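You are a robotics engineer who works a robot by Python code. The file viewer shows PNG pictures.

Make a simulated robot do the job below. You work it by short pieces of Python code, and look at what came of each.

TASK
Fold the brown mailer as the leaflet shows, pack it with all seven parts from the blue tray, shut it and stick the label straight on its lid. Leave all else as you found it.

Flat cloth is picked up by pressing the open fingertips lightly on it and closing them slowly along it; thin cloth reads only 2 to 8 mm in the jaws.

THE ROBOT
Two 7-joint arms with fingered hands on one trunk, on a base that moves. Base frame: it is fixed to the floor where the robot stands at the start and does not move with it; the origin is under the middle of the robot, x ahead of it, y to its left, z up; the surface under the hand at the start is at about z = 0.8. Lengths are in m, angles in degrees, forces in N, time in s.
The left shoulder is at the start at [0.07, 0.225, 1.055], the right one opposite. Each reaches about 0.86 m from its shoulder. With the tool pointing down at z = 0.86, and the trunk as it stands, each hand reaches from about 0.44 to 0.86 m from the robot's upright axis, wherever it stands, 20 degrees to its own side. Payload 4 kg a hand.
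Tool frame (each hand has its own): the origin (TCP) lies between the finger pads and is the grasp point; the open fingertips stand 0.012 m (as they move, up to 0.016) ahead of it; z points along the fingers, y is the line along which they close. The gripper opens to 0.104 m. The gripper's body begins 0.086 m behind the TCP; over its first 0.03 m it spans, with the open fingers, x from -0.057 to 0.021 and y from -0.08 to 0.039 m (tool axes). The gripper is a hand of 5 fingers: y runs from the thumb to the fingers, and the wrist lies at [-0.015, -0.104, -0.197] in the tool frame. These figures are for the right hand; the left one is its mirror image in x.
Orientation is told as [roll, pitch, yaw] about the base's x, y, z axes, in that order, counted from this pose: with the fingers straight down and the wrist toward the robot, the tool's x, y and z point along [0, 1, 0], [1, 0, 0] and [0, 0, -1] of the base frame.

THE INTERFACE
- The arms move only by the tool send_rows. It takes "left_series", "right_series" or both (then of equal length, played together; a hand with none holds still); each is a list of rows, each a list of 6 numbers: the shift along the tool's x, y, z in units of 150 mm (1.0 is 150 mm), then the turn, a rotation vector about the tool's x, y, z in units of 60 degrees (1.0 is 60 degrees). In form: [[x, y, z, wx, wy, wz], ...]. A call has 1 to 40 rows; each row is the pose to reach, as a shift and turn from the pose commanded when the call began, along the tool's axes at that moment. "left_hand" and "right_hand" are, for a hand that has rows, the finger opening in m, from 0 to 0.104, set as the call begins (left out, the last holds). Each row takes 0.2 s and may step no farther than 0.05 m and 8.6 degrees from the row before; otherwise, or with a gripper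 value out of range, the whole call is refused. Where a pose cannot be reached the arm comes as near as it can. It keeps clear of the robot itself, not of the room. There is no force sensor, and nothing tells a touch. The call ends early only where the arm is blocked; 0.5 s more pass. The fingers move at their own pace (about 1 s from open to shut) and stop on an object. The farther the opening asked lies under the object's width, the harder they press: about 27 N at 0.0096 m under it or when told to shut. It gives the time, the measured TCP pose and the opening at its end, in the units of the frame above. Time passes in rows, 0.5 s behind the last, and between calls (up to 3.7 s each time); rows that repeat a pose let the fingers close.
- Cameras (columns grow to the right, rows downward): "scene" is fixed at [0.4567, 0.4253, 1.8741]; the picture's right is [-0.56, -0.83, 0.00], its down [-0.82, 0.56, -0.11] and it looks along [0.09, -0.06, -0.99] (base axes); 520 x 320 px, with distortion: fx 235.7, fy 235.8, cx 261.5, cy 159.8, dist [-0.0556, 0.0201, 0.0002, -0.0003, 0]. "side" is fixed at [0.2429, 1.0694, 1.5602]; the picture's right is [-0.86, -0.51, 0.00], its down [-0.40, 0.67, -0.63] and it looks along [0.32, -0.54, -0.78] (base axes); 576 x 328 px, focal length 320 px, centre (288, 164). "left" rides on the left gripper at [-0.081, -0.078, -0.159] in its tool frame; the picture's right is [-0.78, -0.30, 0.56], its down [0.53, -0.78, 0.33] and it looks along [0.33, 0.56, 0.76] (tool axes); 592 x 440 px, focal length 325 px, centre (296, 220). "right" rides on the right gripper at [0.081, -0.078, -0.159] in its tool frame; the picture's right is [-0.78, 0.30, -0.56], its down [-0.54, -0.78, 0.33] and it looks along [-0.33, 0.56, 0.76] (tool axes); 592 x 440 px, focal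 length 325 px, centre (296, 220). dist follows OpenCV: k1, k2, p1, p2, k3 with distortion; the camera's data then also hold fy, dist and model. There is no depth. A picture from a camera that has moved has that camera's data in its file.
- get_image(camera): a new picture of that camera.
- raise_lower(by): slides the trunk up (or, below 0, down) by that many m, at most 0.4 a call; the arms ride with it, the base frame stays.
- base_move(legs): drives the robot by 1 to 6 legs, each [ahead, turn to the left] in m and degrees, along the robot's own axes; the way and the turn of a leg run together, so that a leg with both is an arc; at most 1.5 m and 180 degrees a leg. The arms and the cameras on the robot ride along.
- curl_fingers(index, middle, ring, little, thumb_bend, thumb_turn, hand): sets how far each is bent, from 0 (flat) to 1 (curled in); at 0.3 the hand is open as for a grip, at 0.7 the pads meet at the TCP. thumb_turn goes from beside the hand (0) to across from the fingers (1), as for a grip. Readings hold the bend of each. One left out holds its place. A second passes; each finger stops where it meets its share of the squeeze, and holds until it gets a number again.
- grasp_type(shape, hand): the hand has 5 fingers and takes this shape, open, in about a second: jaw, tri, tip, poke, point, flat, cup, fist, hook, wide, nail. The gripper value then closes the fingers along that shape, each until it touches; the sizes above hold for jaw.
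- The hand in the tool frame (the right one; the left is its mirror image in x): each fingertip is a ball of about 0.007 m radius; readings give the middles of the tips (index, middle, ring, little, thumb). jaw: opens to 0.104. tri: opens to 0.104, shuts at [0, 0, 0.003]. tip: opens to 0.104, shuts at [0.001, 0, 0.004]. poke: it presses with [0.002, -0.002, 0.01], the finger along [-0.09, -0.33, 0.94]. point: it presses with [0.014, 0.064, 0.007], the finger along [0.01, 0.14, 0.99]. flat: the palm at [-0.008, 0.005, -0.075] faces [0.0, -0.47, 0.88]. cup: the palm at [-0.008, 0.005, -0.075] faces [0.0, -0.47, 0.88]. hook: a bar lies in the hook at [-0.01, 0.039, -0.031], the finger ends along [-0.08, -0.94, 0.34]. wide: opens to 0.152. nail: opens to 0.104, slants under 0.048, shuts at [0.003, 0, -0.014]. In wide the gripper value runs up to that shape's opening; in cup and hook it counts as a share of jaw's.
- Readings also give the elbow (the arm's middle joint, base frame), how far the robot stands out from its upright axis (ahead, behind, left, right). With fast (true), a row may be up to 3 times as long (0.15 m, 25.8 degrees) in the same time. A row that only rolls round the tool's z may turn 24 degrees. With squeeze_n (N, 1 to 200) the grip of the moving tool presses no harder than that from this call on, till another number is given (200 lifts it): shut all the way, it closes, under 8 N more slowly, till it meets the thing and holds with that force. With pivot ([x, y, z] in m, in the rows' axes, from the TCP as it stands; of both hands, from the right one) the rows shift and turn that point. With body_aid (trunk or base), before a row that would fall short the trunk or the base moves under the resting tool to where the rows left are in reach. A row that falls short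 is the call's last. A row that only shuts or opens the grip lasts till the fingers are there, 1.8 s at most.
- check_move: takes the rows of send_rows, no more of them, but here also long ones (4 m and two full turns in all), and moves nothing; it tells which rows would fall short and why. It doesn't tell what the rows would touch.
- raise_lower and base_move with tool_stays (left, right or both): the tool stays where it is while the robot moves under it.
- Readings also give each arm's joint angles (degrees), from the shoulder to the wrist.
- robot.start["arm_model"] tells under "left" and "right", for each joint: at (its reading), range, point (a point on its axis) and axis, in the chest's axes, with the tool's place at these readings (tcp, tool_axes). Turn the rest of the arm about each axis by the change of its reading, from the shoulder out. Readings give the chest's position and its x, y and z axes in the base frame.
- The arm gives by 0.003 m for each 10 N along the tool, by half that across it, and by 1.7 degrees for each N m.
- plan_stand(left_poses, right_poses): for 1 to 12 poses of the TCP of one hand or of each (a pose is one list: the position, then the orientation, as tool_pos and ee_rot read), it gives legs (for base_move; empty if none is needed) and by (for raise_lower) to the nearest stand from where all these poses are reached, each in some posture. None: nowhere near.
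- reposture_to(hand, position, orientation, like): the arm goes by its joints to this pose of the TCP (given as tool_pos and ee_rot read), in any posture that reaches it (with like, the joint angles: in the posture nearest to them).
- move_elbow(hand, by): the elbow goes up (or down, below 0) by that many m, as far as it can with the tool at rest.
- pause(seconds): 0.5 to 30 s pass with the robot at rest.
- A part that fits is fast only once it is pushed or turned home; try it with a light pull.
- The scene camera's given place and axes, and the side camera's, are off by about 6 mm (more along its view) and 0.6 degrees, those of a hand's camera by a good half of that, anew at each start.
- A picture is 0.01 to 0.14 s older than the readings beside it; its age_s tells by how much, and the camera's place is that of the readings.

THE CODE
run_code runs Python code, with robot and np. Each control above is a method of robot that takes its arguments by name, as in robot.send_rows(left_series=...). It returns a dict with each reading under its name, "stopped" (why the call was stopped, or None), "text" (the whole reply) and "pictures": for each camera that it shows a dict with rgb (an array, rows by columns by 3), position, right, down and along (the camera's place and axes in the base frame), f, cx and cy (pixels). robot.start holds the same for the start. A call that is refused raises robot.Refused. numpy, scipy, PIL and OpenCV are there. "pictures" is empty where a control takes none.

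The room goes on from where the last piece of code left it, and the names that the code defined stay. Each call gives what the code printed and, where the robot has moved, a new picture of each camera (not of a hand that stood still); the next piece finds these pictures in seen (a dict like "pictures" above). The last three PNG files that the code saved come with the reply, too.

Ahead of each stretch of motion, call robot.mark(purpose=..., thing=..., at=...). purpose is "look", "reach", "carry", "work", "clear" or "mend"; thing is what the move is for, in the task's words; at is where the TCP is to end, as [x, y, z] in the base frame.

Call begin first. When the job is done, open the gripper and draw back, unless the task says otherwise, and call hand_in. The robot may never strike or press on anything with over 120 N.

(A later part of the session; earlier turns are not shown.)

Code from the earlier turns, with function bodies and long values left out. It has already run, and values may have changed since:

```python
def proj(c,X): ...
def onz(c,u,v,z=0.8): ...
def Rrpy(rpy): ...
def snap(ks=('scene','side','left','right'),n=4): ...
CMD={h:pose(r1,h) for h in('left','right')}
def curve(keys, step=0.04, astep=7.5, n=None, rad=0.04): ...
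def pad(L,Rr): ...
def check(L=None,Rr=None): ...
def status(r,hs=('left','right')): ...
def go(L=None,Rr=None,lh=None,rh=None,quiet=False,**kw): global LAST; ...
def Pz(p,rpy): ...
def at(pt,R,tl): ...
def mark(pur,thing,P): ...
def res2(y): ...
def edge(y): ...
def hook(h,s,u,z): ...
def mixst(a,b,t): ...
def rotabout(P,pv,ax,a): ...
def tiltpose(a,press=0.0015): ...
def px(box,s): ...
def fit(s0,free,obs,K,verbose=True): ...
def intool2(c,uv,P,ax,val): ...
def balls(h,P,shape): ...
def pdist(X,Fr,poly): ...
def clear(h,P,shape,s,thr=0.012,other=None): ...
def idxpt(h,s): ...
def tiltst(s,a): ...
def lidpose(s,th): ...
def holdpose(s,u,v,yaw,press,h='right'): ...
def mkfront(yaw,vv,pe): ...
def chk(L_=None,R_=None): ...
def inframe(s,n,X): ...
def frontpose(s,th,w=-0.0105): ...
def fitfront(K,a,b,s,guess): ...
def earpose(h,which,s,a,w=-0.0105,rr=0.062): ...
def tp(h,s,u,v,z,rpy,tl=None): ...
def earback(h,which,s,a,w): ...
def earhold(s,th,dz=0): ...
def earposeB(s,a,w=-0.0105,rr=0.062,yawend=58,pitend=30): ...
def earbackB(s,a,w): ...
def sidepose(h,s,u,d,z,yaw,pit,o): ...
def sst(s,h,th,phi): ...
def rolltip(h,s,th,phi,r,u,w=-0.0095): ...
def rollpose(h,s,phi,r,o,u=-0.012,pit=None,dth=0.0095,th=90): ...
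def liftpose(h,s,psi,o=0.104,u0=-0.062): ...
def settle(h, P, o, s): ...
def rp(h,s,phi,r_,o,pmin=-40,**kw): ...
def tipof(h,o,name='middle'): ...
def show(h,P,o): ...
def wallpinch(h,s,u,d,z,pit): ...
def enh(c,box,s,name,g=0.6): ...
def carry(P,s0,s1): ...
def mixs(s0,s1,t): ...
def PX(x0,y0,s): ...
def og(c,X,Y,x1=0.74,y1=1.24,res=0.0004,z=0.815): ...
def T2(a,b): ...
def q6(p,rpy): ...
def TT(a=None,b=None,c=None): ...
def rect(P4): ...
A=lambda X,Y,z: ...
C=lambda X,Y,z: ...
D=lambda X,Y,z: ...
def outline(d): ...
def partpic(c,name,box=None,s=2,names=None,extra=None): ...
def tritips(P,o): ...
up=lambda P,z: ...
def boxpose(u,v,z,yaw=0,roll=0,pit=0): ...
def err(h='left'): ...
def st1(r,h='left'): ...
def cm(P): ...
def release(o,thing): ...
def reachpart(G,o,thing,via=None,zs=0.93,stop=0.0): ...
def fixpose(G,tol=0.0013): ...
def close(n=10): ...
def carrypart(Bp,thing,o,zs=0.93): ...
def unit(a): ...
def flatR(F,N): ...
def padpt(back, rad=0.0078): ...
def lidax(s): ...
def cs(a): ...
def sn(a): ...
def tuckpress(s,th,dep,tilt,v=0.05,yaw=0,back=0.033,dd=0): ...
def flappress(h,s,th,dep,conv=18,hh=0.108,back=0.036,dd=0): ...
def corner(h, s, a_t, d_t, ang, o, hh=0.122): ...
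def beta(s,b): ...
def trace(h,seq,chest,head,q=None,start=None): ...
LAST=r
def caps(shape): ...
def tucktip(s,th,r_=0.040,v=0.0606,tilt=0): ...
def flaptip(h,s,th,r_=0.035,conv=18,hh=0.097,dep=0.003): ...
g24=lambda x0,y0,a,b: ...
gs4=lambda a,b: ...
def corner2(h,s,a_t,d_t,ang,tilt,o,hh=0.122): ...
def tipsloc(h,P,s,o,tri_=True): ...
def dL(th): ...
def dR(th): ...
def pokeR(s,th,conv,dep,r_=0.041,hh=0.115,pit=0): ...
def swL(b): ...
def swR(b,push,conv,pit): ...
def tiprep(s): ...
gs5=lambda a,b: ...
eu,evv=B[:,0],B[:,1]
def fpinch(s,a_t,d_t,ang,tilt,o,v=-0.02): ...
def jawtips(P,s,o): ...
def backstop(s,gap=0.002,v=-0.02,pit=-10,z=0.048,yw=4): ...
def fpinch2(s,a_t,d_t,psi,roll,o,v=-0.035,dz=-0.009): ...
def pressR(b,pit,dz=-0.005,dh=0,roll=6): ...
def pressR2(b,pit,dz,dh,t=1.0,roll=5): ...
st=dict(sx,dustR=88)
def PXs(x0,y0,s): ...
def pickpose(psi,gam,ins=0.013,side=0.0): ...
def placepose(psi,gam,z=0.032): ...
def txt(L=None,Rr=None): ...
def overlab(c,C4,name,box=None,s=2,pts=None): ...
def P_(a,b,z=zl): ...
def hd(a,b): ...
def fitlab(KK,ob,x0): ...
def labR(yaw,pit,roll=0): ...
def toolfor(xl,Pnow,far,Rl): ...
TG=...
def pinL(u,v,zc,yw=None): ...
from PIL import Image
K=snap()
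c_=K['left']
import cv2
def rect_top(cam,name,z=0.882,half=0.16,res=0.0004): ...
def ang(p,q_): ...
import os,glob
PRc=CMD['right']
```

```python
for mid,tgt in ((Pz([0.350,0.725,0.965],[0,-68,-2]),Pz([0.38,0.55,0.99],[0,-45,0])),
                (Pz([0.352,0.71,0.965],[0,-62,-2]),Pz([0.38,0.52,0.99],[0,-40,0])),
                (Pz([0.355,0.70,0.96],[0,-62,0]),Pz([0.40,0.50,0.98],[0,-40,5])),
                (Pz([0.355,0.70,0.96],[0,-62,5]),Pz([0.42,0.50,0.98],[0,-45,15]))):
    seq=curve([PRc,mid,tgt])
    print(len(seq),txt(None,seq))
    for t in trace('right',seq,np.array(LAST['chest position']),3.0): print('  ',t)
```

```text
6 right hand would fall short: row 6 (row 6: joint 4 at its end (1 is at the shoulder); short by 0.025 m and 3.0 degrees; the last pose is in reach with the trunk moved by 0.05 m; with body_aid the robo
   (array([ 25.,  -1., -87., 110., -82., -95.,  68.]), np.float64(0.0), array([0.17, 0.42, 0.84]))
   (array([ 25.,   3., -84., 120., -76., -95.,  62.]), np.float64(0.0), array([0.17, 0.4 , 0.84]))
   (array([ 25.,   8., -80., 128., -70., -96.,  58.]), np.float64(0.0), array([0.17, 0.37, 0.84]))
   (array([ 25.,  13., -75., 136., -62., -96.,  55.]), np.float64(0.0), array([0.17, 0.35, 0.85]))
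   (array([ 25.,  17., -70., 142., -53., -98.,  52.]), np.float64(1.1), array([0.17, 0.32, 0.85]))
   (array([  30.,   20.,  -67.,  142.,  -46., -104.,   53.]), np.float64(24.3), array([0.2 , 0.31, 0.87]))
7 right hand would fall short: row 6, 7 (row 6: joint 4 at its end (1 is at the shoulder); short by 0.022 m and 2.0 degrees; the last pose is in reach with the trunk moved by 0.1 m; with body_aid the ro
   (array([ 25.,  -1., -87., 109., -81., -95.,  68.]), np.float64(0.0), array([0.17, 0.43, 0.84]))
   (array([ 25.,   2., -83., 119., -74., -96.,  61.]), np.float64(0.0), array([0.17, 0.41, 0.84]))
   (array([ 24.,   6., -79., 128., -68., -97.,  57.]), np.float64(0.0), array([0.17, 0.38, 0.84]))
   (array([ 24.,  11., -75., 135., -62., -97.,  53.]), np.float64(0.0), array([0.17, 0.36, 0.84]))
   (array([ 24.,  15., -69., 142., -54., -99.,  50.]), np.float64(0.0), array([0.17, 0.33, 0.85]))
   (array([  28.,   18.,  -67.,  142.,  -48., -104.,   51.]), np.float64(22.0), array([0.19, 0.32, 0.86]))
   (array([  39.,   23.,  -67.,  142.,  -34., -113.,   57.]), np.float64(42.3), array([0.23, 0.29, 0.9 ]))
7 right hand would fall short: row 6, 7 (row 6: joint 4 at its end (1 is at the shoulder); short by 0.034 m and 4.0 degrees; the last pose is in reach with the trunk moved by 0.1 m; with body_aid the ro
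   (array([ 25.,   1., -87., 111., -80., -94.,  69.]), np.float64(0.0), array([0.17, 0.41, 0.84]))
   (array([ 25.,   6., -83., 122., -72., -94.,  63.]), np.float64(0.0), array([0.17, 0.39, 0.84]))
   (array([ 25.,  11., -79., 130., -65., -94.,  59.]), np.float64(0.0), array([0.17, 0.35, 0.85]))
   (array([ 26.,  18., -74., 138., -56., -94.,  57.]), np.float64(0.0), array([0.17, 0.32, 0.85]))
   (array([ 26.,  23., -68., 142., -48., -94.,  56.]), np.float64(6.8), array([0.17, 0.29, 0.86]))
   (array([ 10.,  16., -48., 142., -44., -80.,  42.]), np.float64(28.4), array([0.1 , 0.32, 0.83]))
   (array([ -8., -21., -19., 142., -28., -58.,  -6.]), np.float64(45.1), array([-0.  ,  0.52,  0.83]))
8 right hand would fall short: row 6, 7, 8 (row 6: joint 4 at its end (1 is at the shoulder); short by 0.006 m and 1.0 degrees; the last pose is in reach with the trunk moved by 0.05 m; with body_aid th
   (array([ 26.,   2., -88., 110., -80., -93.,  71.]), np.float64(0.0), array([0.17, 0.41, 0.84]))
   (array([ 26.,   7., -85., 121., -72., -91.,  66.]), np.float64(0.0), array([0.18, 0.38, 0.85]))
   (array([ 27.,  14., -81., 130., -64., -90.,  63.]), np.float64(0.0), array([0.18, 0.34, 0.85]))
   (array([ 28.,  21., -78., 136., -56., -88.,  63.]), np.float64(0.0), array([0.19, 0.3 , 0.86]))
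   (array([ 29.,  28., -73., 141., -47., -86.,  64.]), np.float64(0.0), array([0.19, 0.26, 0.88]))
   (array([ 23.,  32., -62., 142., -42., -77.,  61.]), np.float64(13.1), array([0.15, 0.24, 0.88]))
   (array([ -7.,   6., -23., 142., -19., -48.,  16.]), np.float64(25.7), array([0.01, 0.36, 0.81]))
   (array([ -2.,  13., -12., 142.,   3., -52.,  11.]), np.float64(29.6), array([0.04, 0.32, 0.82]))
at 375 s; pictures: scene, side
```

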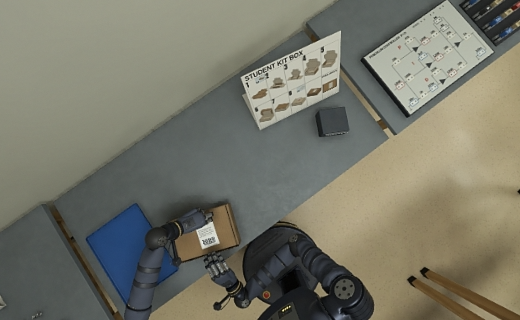

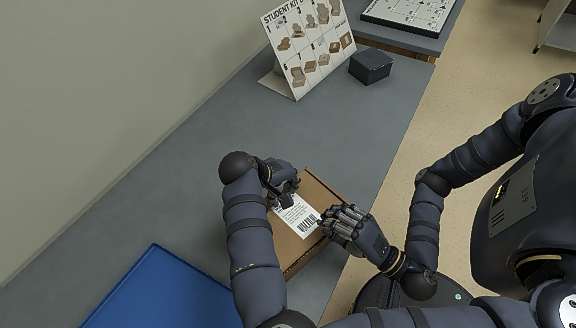

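```python
PLc=CMD['left']
def lpose(du,z): return (np.array([*(PLc[0]+eu*du)[:2],z]),PLc[1])
Rs=curve([PRc,Pz([0.355,0.69,0.96],[0,-64,0]),Pz([0.40,0.57,0.98],[0,-52,5]),Pz([0.47,0.46,0.98],[0,-45,8])])
n=len(Rs); print(n,txt(None,Rs))
for t in trace('right',Rs,np.array(LAST['chest position']),3.0): print('  ',t)
Ls=[lpose(0,0.893),lpose(-0.003,0.899),lpose(-0.016,0.902),lpose(-0.034,0.902),lpose(-0.048,0.899),lpose(-0.052,0.893),lpose(-0.052,0.889),lpose(-0.052,0.8865)]
while len(Ls)<len(Rs): Ls.append(Ls[-1])
while len(Rs)<len(Ls): Rs.append(Rs[-1])
print(txt(Ls,Rs))
for a_,b_ in zip(Ls,Rs):
    print(np.round(b_[0],3), clear('right',b_,0.06,st,0.03,other=('left',a_,('tri',0.038))))
L2=[lpose(-0.052,0.9),lpose(-0.075,0.9),lpose(-0.097,0.9),lpose(-0.097,0.885)]
print(txt(L2,None))
for t in trace('left',L2,np.array(LAST['chest position']),3.0): print('  ',t)
```

```text
9 every row is in reach
   (array([ 25.,   2., -88., 110., -82., -94.,  70.]), np.float64(0.0), array([0.17, 0.41, 0.84]))
   (array([ 26.,   7., -84., 121., -75., -94.,  65.]), np.float64(0.0), array([0.17, 0.38, 0.84]))
   (array([ 26.,  13., -81., 129., -68., -93.,  62.]), np.float64(0.0), array([0.18, 0.35, 0.85]))
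   (array([ 27.,  19., -76., 135., -59., -91.,  61.]), np.float64(0.0), array([0.18, 0.31, 0.86]))
   (array([ 28.,  26., -71., 140., -50., -90.,  61.]), np.float64(0.0), array([0.18, 0.27, 0.88]))
   (array([ 28.,  32., -64., 142., -41., -85.,  63.]), np.float64(6.4), array([0.18, 0.24, 0.89]))
   (array([ 25.,  38., -54., 142., -32., -78.,  63.]), np.float64(9.7), array([0.16, 0.21, 0.9 ]))
   (array([ 25.,  45., -47., 142., -22., -72.,  64.]), np.float64(5.4), array([0.15, 0.17, 0.93]))
   (array([ 25.,  53., -42., 141., -12., -66.,  66.]), np.float64(0.0), array([0.14, 0.14, 0.96]))
every row is in reach
[0.352 0.719 0.946] thumb-front+ 21, thumb-lid- 17, thumb-tuck+ 18
[0.358 0.686 0.959] 
[0.369 0.652 0.966] 
[0.382 0.618 0.972] 
[0.395 0.585 0.977] 
[0.412 0.552 0.98 ] 
[0.431 0.521 0.98 ] 
[0.45  0.491 0.98 ] 
[0.47 0.46 0.98] 
every row is in reach
   (array([ 85.,  41., -90.,  95., -64.,  63., 124.]), np.float64(0.0), array([0.25, 1.06, 1.12]))
   (array([ 85.,  45., -91., 101., -65.,  61., 126.]), np.float64(0.0), array([0.24, 1.07, 1.12]))
   (array([ 85.,  48., -91., 106., -66.,  60., 127.]), np.float64(0.0), array([0.23, 1.09, 1.12]))
   (array([ 83.,  47., -92., 106., -67.,  59., 127.]), np.float64(0.0), array([0.23, 1.08, 1.11]))
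at 375 s; pictures: scene, side
```

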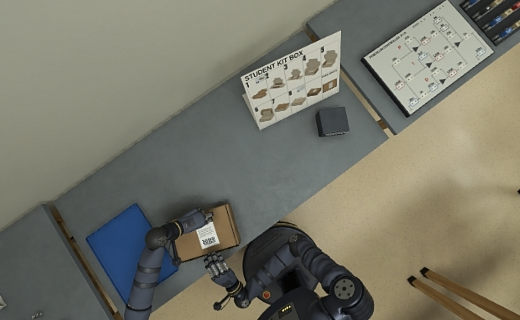

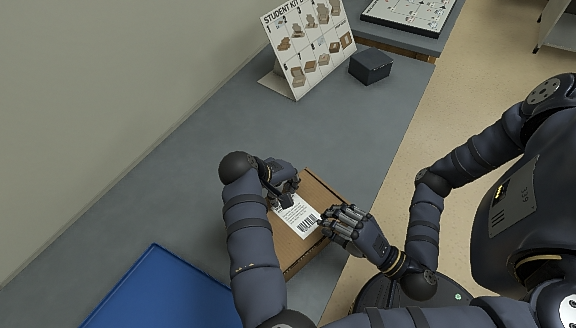

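```python
Rs=curve([PRc,Pz([0.357,0.69,0.96],[0,-64,0]),Pz([0.413,0.57,0.975],[0,-52,5]),Pz([0.485,0.46,0.98],[0,-45,8])])
Ls=[lpose(0,0.893),lpose(-0.003,0.899),lpose(-0.016,0.902),lpose(-0.034,0.902),lpose(-0.048,0.899),lpose(-0.052,0.893),lpose(-0.052,0.889),lpose(-0.052,0.8865)]
while len(Ls)<len(Rs): Ls.append(Ls[-1])
t=txt(Ls,Rs); print(t)
assert 'every row' in t
mark('work','label',Ls[-1])
r=go(Ls,Rs,rh=0.05)
K=snap()
rect_top(K['left'],'a.png'); rect_top(K['side'],'b.png')
Image.fromarray(K['left']['rgb']).resize((1184,880)).save('c.png')
```

```text
every row is in reach
l tcp [0.4281 0.7232 0.8904] [0.4, -0.6, -99.3] err mm [-1.4 -1.7  3.9] deg [ 0.1 -0.4  0. ] gap 0.0394 q [84.3, 40.9, -91.3, 95.6, -64.3, 61.4, 123.4] 
   tips [[-0.0092, 0.0266, 0.0041], [0.0079, 0.0255, 0.0039], [0.025, -0.0077, -0.0563], [0.0368, -0.009, -0.0624], [0.0001, -0.0269, 0.0029]]
r tcp [0.4848 0.4608 0.9829] [0.1, -45.2, 7.8] err mm [-0.2  0.8  2.9] deg [ 0.1 -0.2 -0.1] gap 0.0488 q [32.5, 55.4, -48.4, 138.3, -11.6, -66.4, 70.4] 
   tips [[0.0057, 0.0317, 0.0041], [-0.0114, 0.0323, 0.004], [-0.0271, 0.0331, 0.0002], [-0.0413, 0.034, -0.0122], [-0.0001, -0.0331, 0.0029]]
t 377.9 stopped None chest [-0.0545, 0.6144, 1.1403]
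at 378 s; pictures: scene, right, left, side, a.png, b.png, c.png
```

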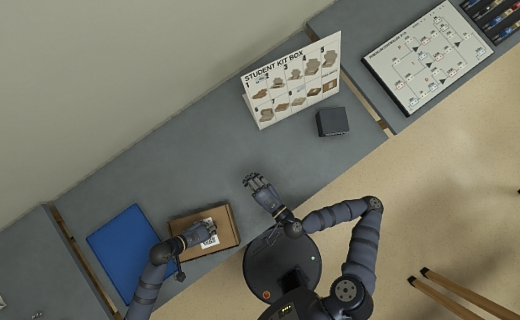

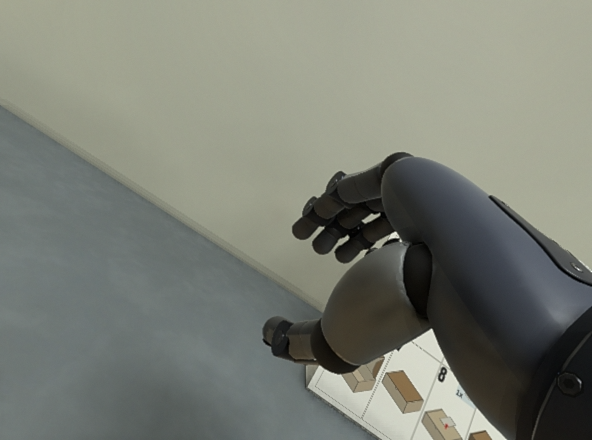

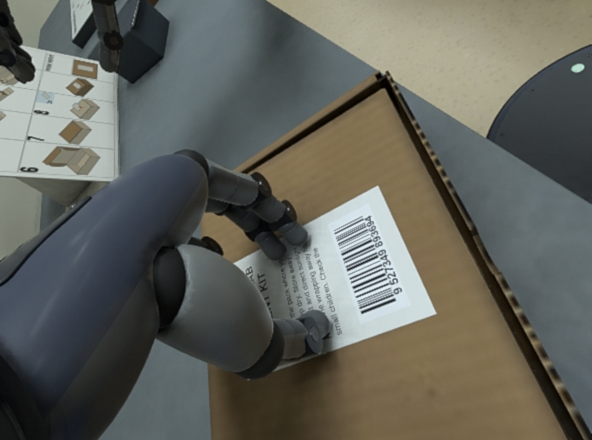

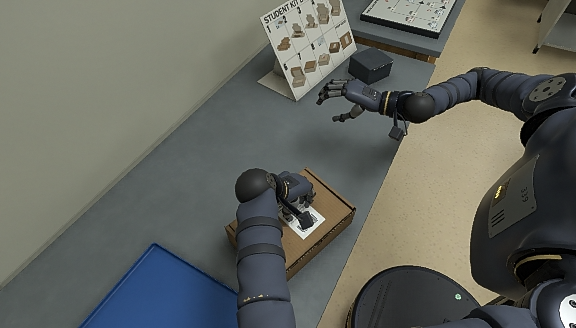

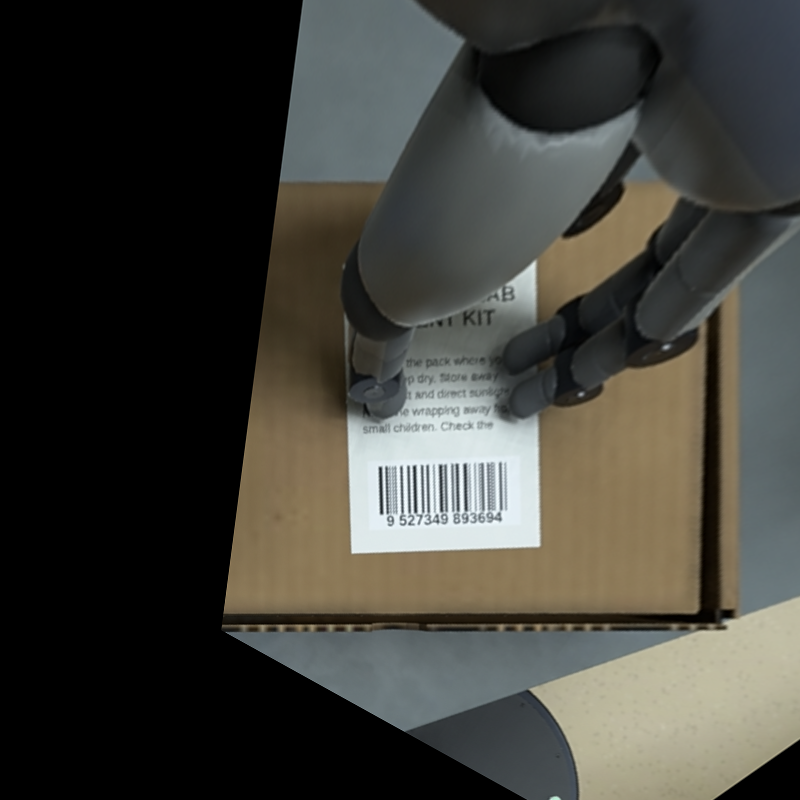

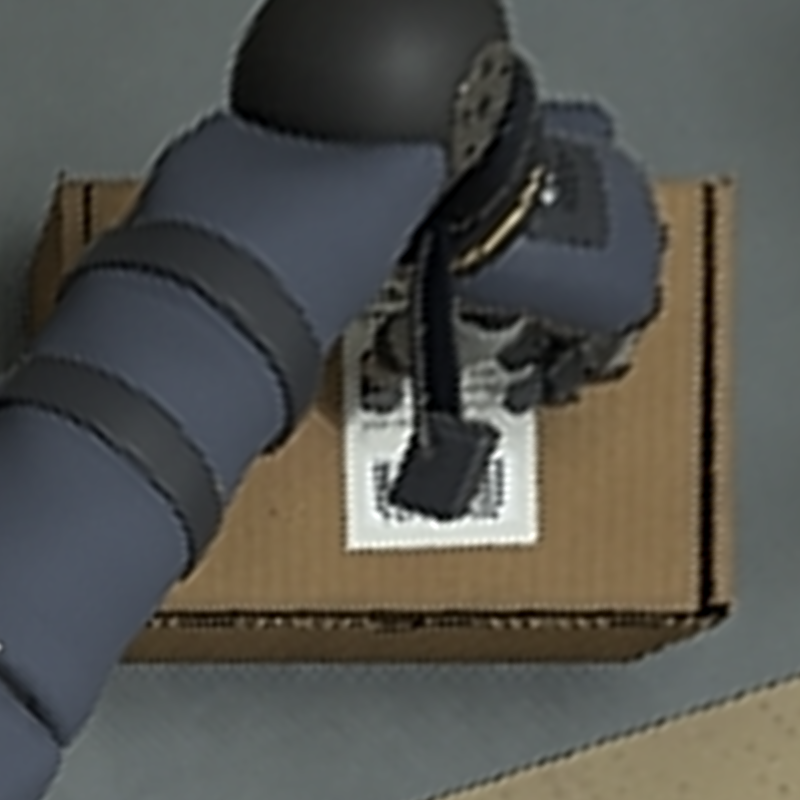

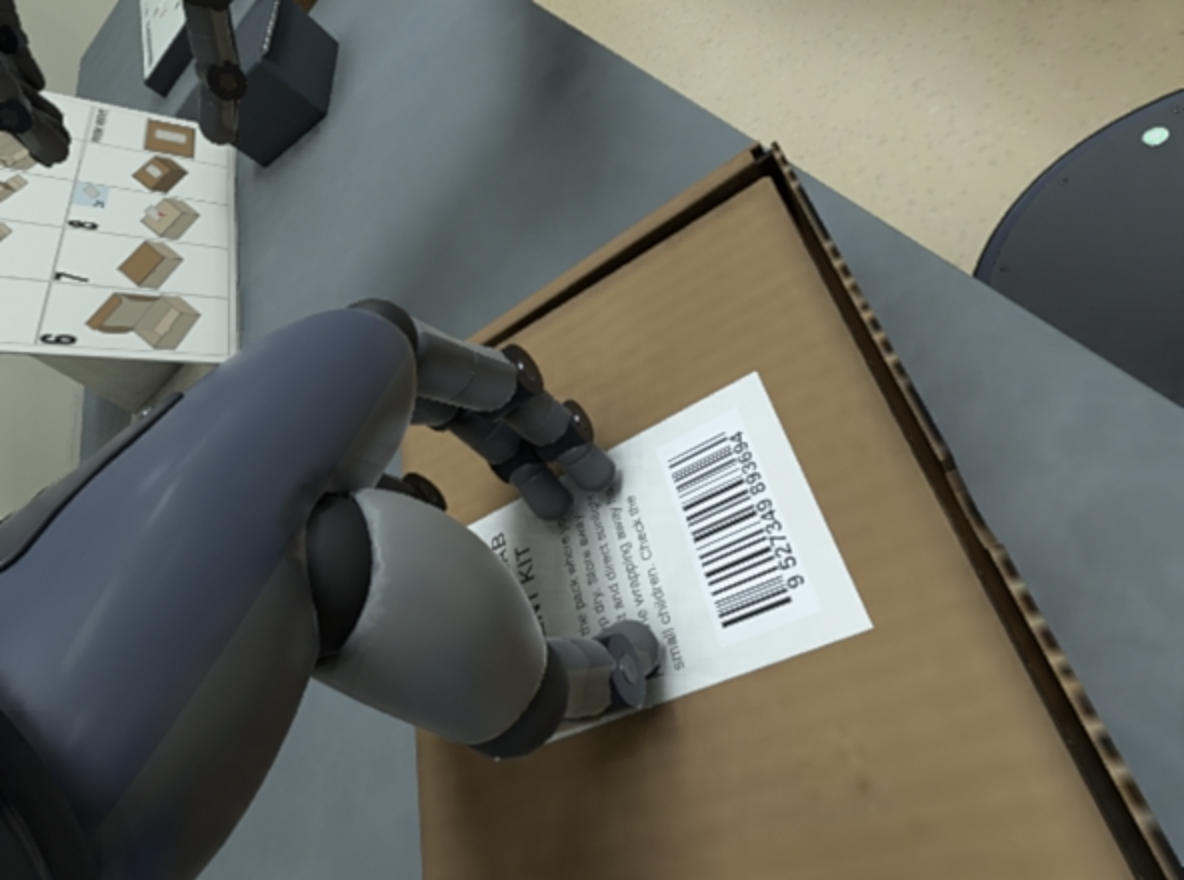

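```python
r=go([lpose(-0.052,0.8850),lpose(-0.052,0.8835)],None)
K=snap()
rect_top(K['left'],'a.png'); rect_top(K['side'],'b.png')
```

```text
l tcp [0.4293 0.7229 0.8917] [0.5, -0.6, -99.3] err mm [-0.2 -2.   8.2] deg [ 0.1 -0.5  0. ] gap 0.0371 q [84.3, 40.8, -91.2, 95.5, -64.3, 61.4, 123.4] 
   tips [[-0.0092, 0.0266, 0.0041], [0.0094, 0.0257, 0.0041], [0.025, -0.0077, -0.0563], [0.0368, -0.009, -0.0624], [-0.0005, -0.0284, 0.0029]]
r tcp [0.4847 0.4608 0.9826] [0.0, -45.3, 7.8] err mm [-0.3  0.8  2.6] deg [ 0.  -0.3 -0.2] gap 0.0488 q [32.5, 55.3, -48.5, 138.2, -11.8, -66.4, 70.4] 
   tips [[0.0057, 0.0317, 0.0041], [-0.0114, 0.0323, 0.004], [-0.0271, 0.0331, 0.0002], [-0.0413, 0.034, -0.0122], [-0.0001, -0.0331, 0.0029]]
t 378.8 stopped None chest [-0.0557, 0.6126, 1.1398]
at 379 s; pictures: scene, side, a.png, b.png
```

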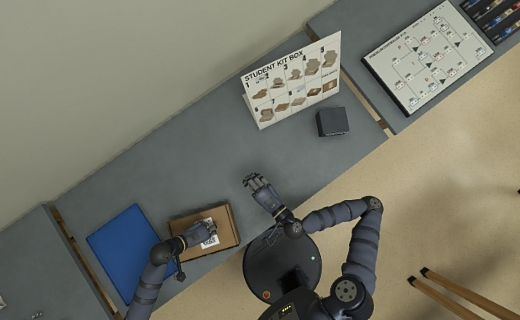

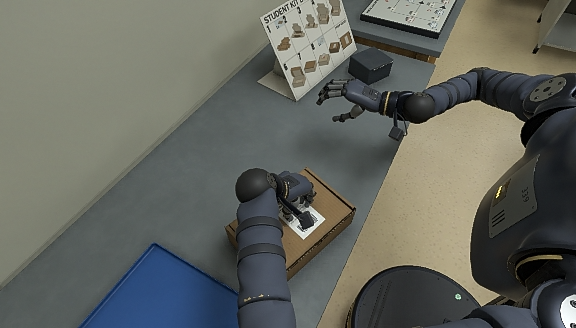

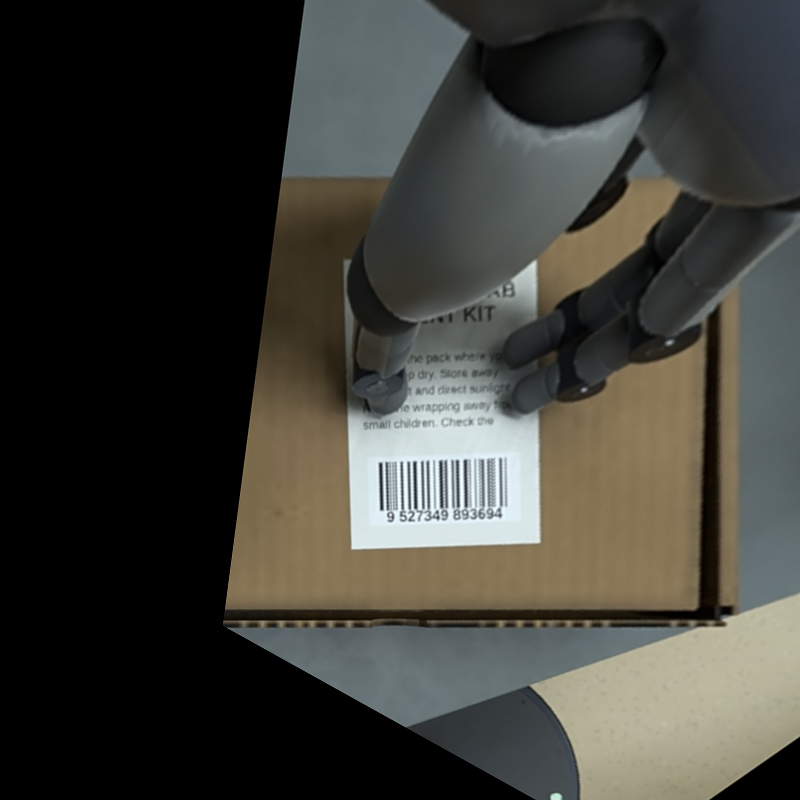

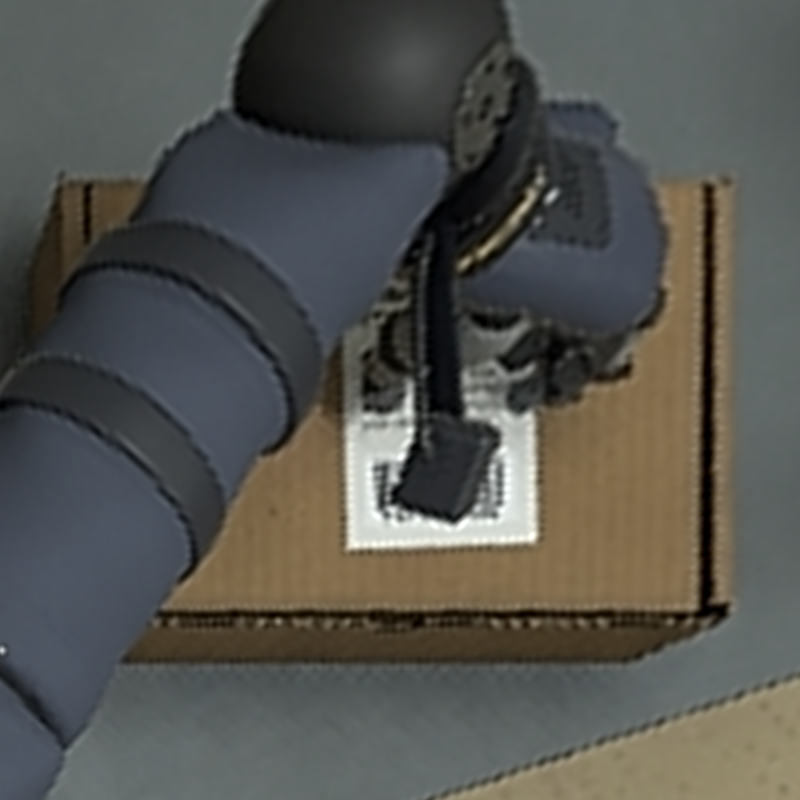

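```python
Ls=[lpose(-0.052,0.891),lpose(-0.056,0.898),lpose(-0.075,0.900),lpose(-0.094,0.896),lpose(-0.098,0.889),lpose(-0.098,0.885),lpose(-0.098,0.8825),lpose(-0.098,0.8825)]
t=txt(Ls,None); assert 'every row' in t, t
mark('work','label',Ls[-1])
r=go(Ls,None)
K=snap()
rect_top(K['left'],'a.png'); rect_top(K['side'],'b.png')
Image.fromarray(K['left']['rgb']).resize((1184,880)).save('c.png')
```

```text
l tcp [0.3859 0.7374 0.8891] [0.7, -0.6, -99.3] err mm [ 0.4 -1.   6.6] deg [ 0.1 -0.7  0. ] gap 0.0388 q [84.0, 47.8, -92.0, 106.5, -66.9, 58.7, 127.3] 
   tips [[-0.0092, 0.0266, 0.0041], [0.0077, 0.0248, 0.004], [0.025, -0.0077, -0.0563], [0.0368, -0.009, -0.0624], [0.0009, -0.0269, 0.0026]]
r tcp [0.4844 0.4614 0.9817] [0.1, -45.3, 7.8] err mm [-0.6  1.4  1.7] deg [ 0.1 -0.3 -0.1] gap 0.0488 q [32.4, 55.3, -48.5, 138.2, -11.8, -66.4, 70.4] 
   tips [[0.0057, 0.0317, 0.0041], [-0.0114, 0.0323, 0.004], [-0.0271, 0.0331, 0.0002], [-0.0413, 0.034, -0.0122], [-0.0001, -0.0331, 0.0029]]
t 380.9 stopped None chest [-0.0546, 0.6136, 1.1394]
at 381 s; pictures: scene, left, side, a.png, b.png, c.png
```

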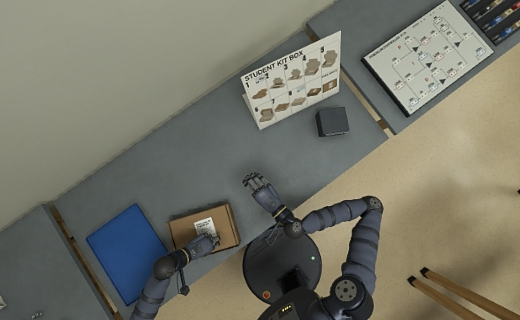

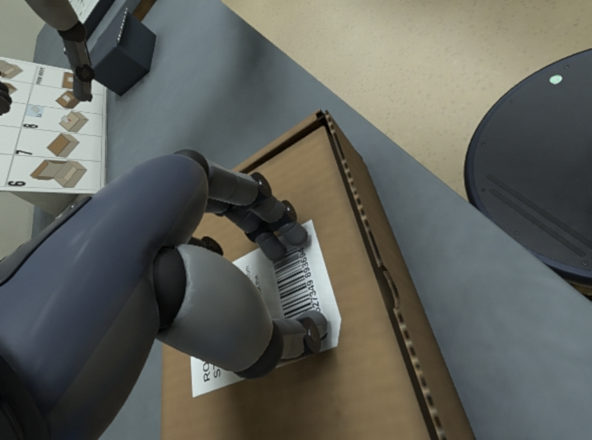

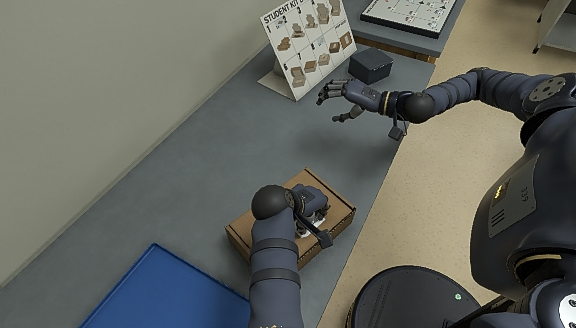

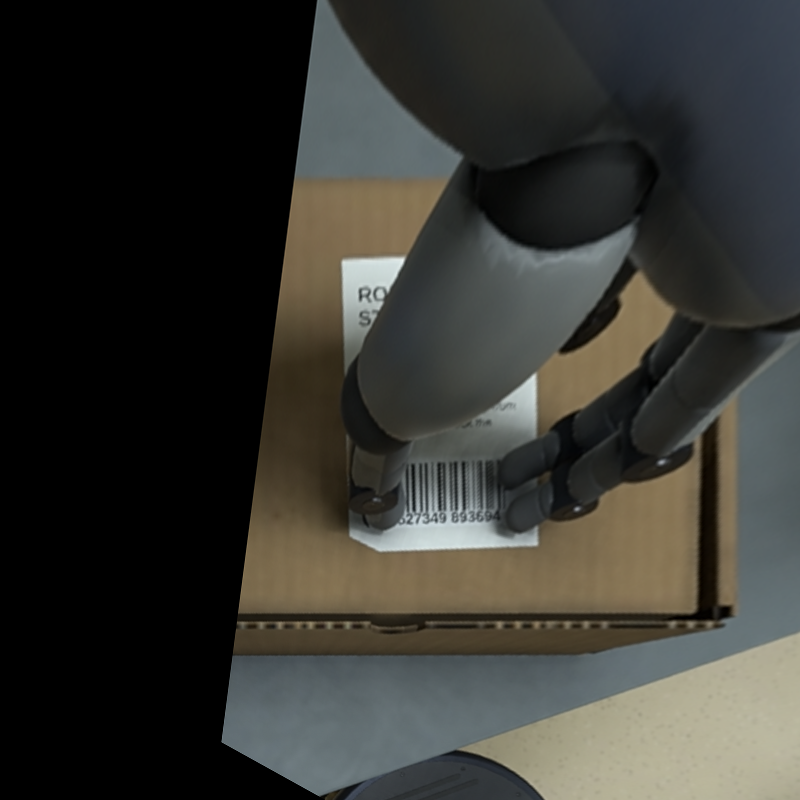

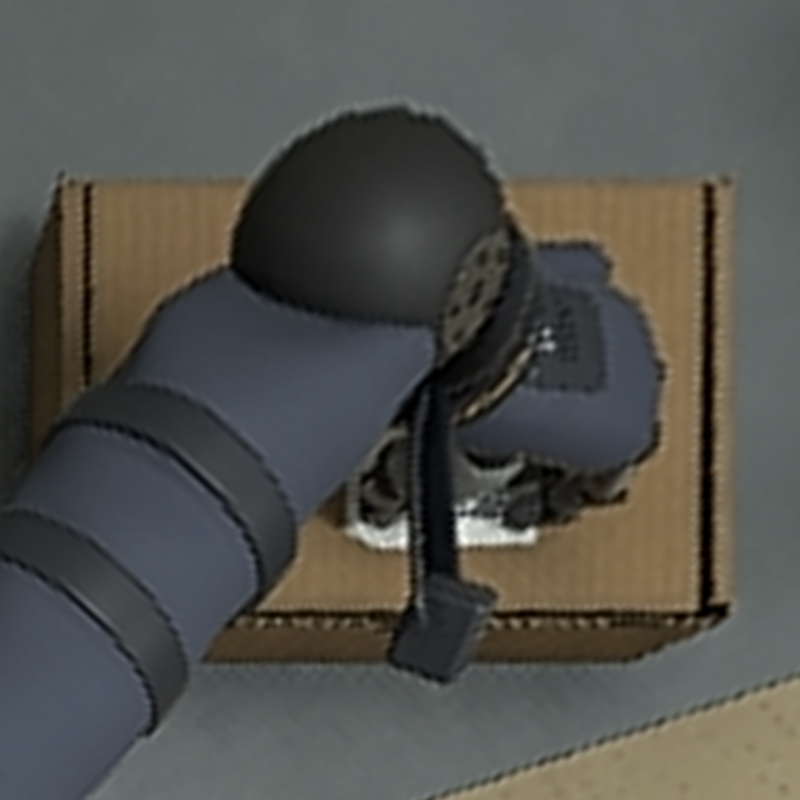

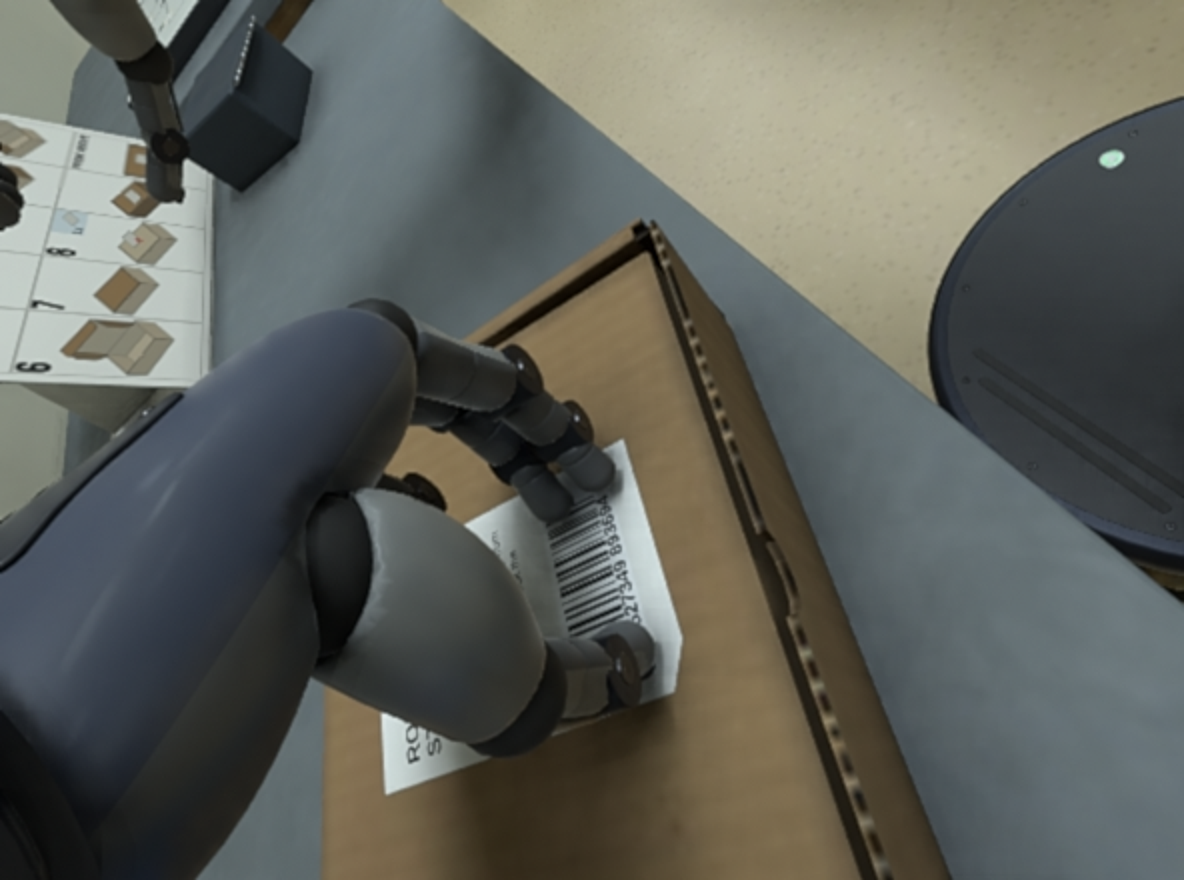

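```python
Pc=CMD['left']
first=[lpose(-0.098,0.893),lpose(-0.098,0.910)]
rest=curve([first[-1],Pz([0.395,0.765,0.965],[0,-4,-96]),Pz([0.45,0.90,1.02],[0,-12,-80])])
t=txt(first+rest,None); print(len(rest),t)
for t_ in trace('left',first+rest,np.array(LAST['chest position']),3.0): print('  ',t_)
assert 'every row' in t
mark('clear','label',rest[-1])
r=go(first+rest,None,lh=0.05)
K=snap()
rect_top(K['left'],'a.png'); rect_top(K['side'],'b.png')
Image.fromarray(K['left']['rgb']).resize((1184,880)).save('c.png')
```

```text
6 every row is in reach
   (array([ 84.,  48., -92., 106., -66.,  60., 127.]), np.float64(0.0), array([0.23, 1.08, 1.12]))
   (array([ 86.,  48., -91., 106., -65.,  61., 128.]), np.float64(0.0), array([0.23, 1.09, 1.12]))
   (array([ 88.,  51., -88., 106., -61.,  64., 127.]), np.float64(0.0), array([0.21, 1.1 , 1.13]))
   (array([ 89.,  54., -86., 104., -57.,  66., 126.]), np.float64(0.0), array([0.2 , 1.11, 1.14]))
   (array([ 90.,  58., -85., 102., -55.,  68., 124.]), np.float64(0.0), array([0.18, 1.12, 1.14]))
   (array([ 90.,  61., -83.,  98., -52.,  69., 122.]), np.float64(0.0), array([0.17, 1.13, 1.14]))
   (array([ 90.,  63., -82.,  94., -50.,  71., 120.]), np.float64(0.0), array([0.16, 1.13, 1.14]))
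   (array([ 90.,  64., -81.,  89., -48.,  73., 119.]), np.float64(0.0), array([0.15, 1.14, 1.14]))
l tcp [0.4477 0.8952 1.0219] [-0.1, -12.2, -80.3] err mm [-2.3 -4.8  1.9] deg [-0.2  0.1 -0.3] gap 0.0509 q [93.5, 64.7, -84.7, 90.4, -46.3, 72.1, 119.0] 
   tips [[-0.0087, 0.0315, 0.0038], [0.008, 0.0333, 0.0044], [0.025, -0.0077, -0.0563], [0.0368, -0.009, -0.0624], [0.0006, -0.0347, 0.0028]]
r tcp [0.4876 0.4605 0.981 ] [0.1, -45.2, 7.8] err mm [2.6 0.5 1. ] deg [ 0.1 -0.2 -0.1] gap 0.0488 q [33.2, 55.2, -48.2, 138.5, -10.7, -66.9, 69.9] 
   tips [[0.0057, 0.0317, 0.0041], [-0.0114, 0.0323, 0.004], [-0.0271, 0.0331, 0.0002], [-0.0413, 0.034, -0.0122], [-0.0001, -0.0331, 0.0029]]
t 383.1 stopped None chest [-0.0526, 0.6147, 1.1347]
at 383 s; pictures: scene, left, side, a.png, b.png, c.png
```

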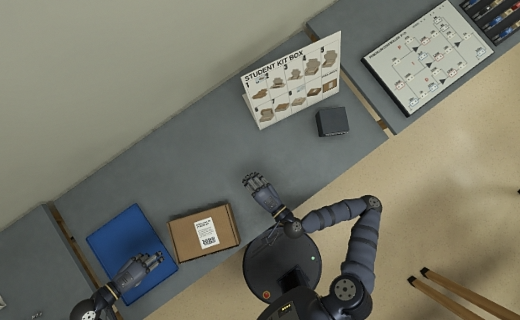

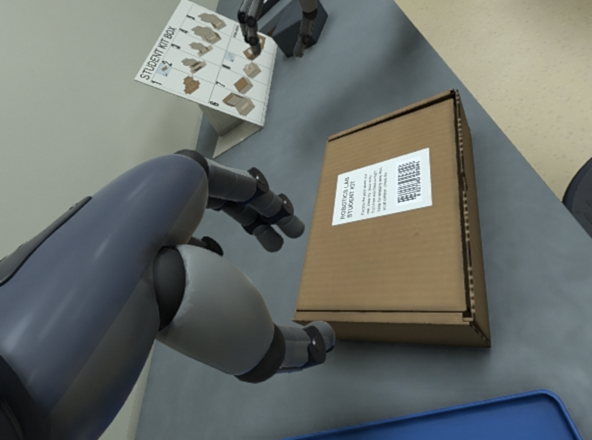

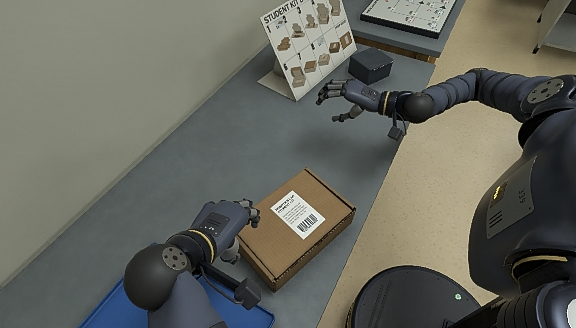

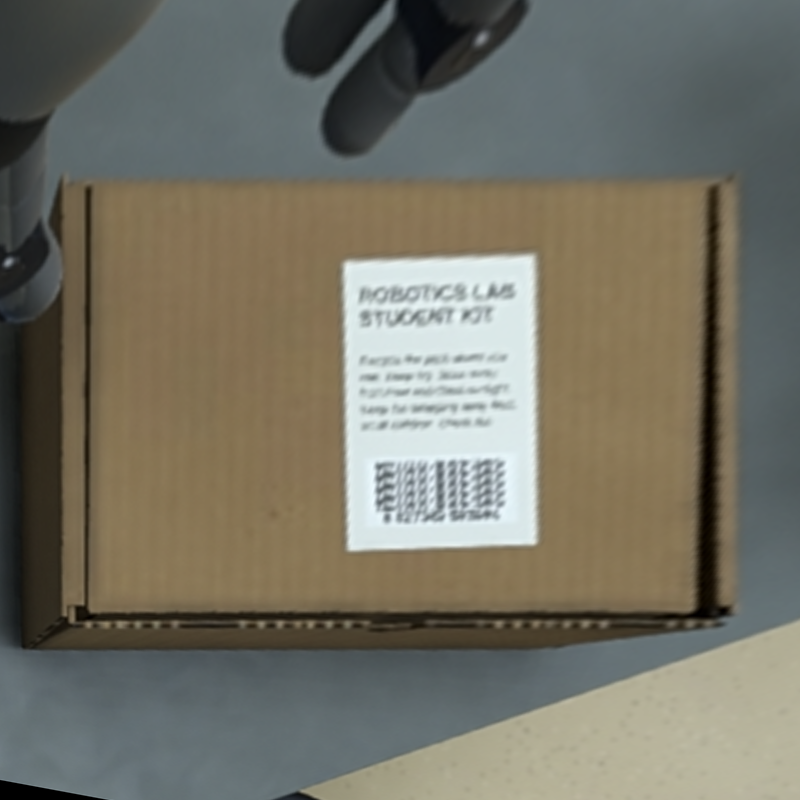

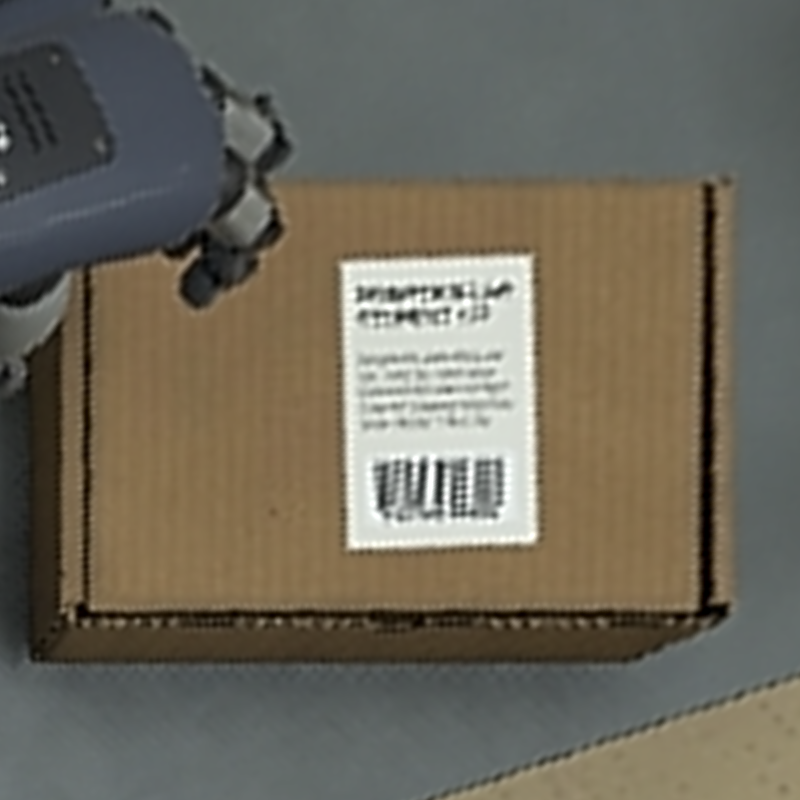

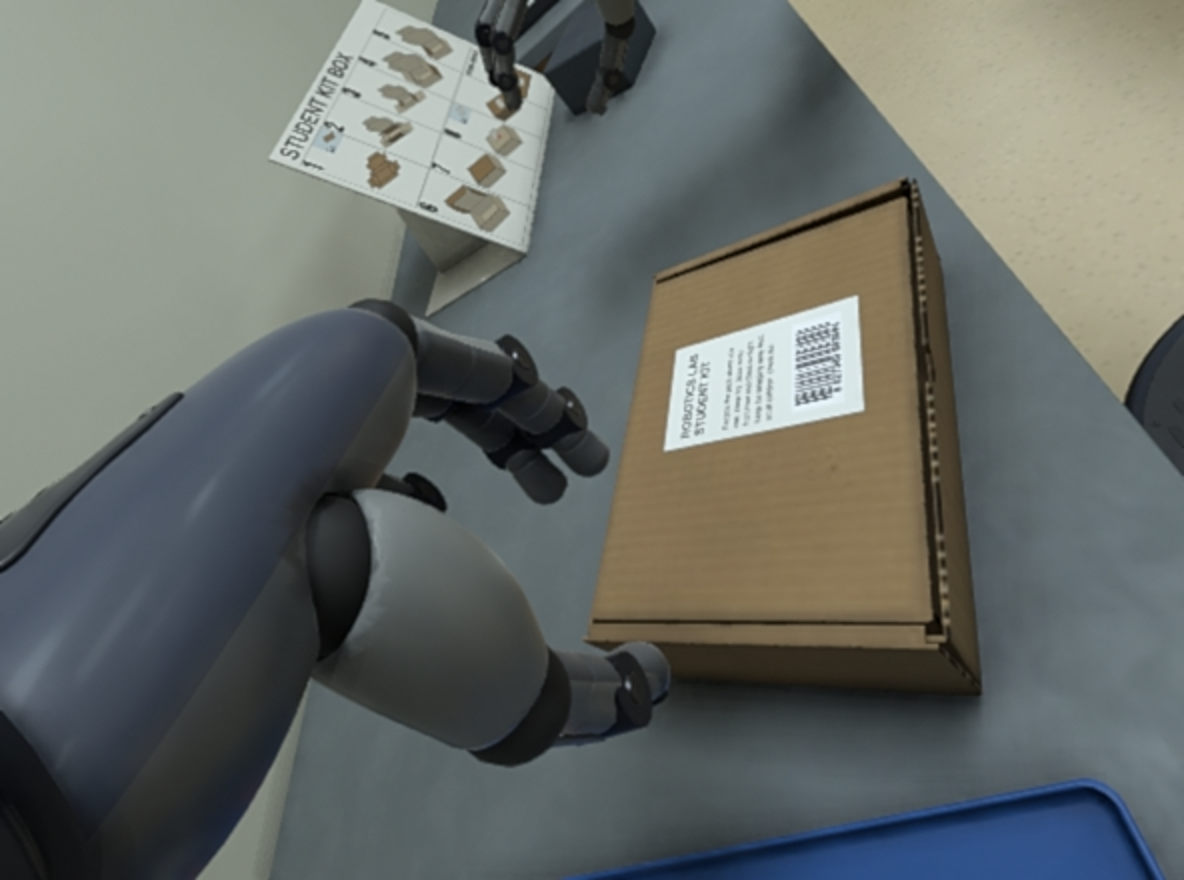

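```python
robot.pause(seconds=2)
K=snap()
A=robot.start['pictures']['scene']['rgb']; B=K['scene']['rgb']
Image.fromarray(np.vstack([A,B])).resize((1040,1280),Image.BICUBIC).save('a.png')
A=robot.start['pictures']['side']['rgb']; B=K['side']['rgb']
Image.fromarray(np.vstack([A,B])).resize((1152,1312),Image.BICUBIC).save('b.png')
im=rect_top(K['left'],'c.png')
g=im.min(2); m=(g>150).astype(np.uint8); m[:220]=0; m[590:]=0; m[:,:300]=0; m[:,600:]=0
cn=max(cv2.findContours(m,cv2.RETR_EXTERNAL,cv2.CHAIN_APPROX_NONE)[0],key=cv2.contourArea)
print(cv2.minAreaRect(cn))
```

```text
((441.72174072265625, 401.3548889160156), (294.6089782714844, 194.4261016845703), 89.14490509033203)
at 385 s; pictures: scene, side, a.png, b.png, c.png
```

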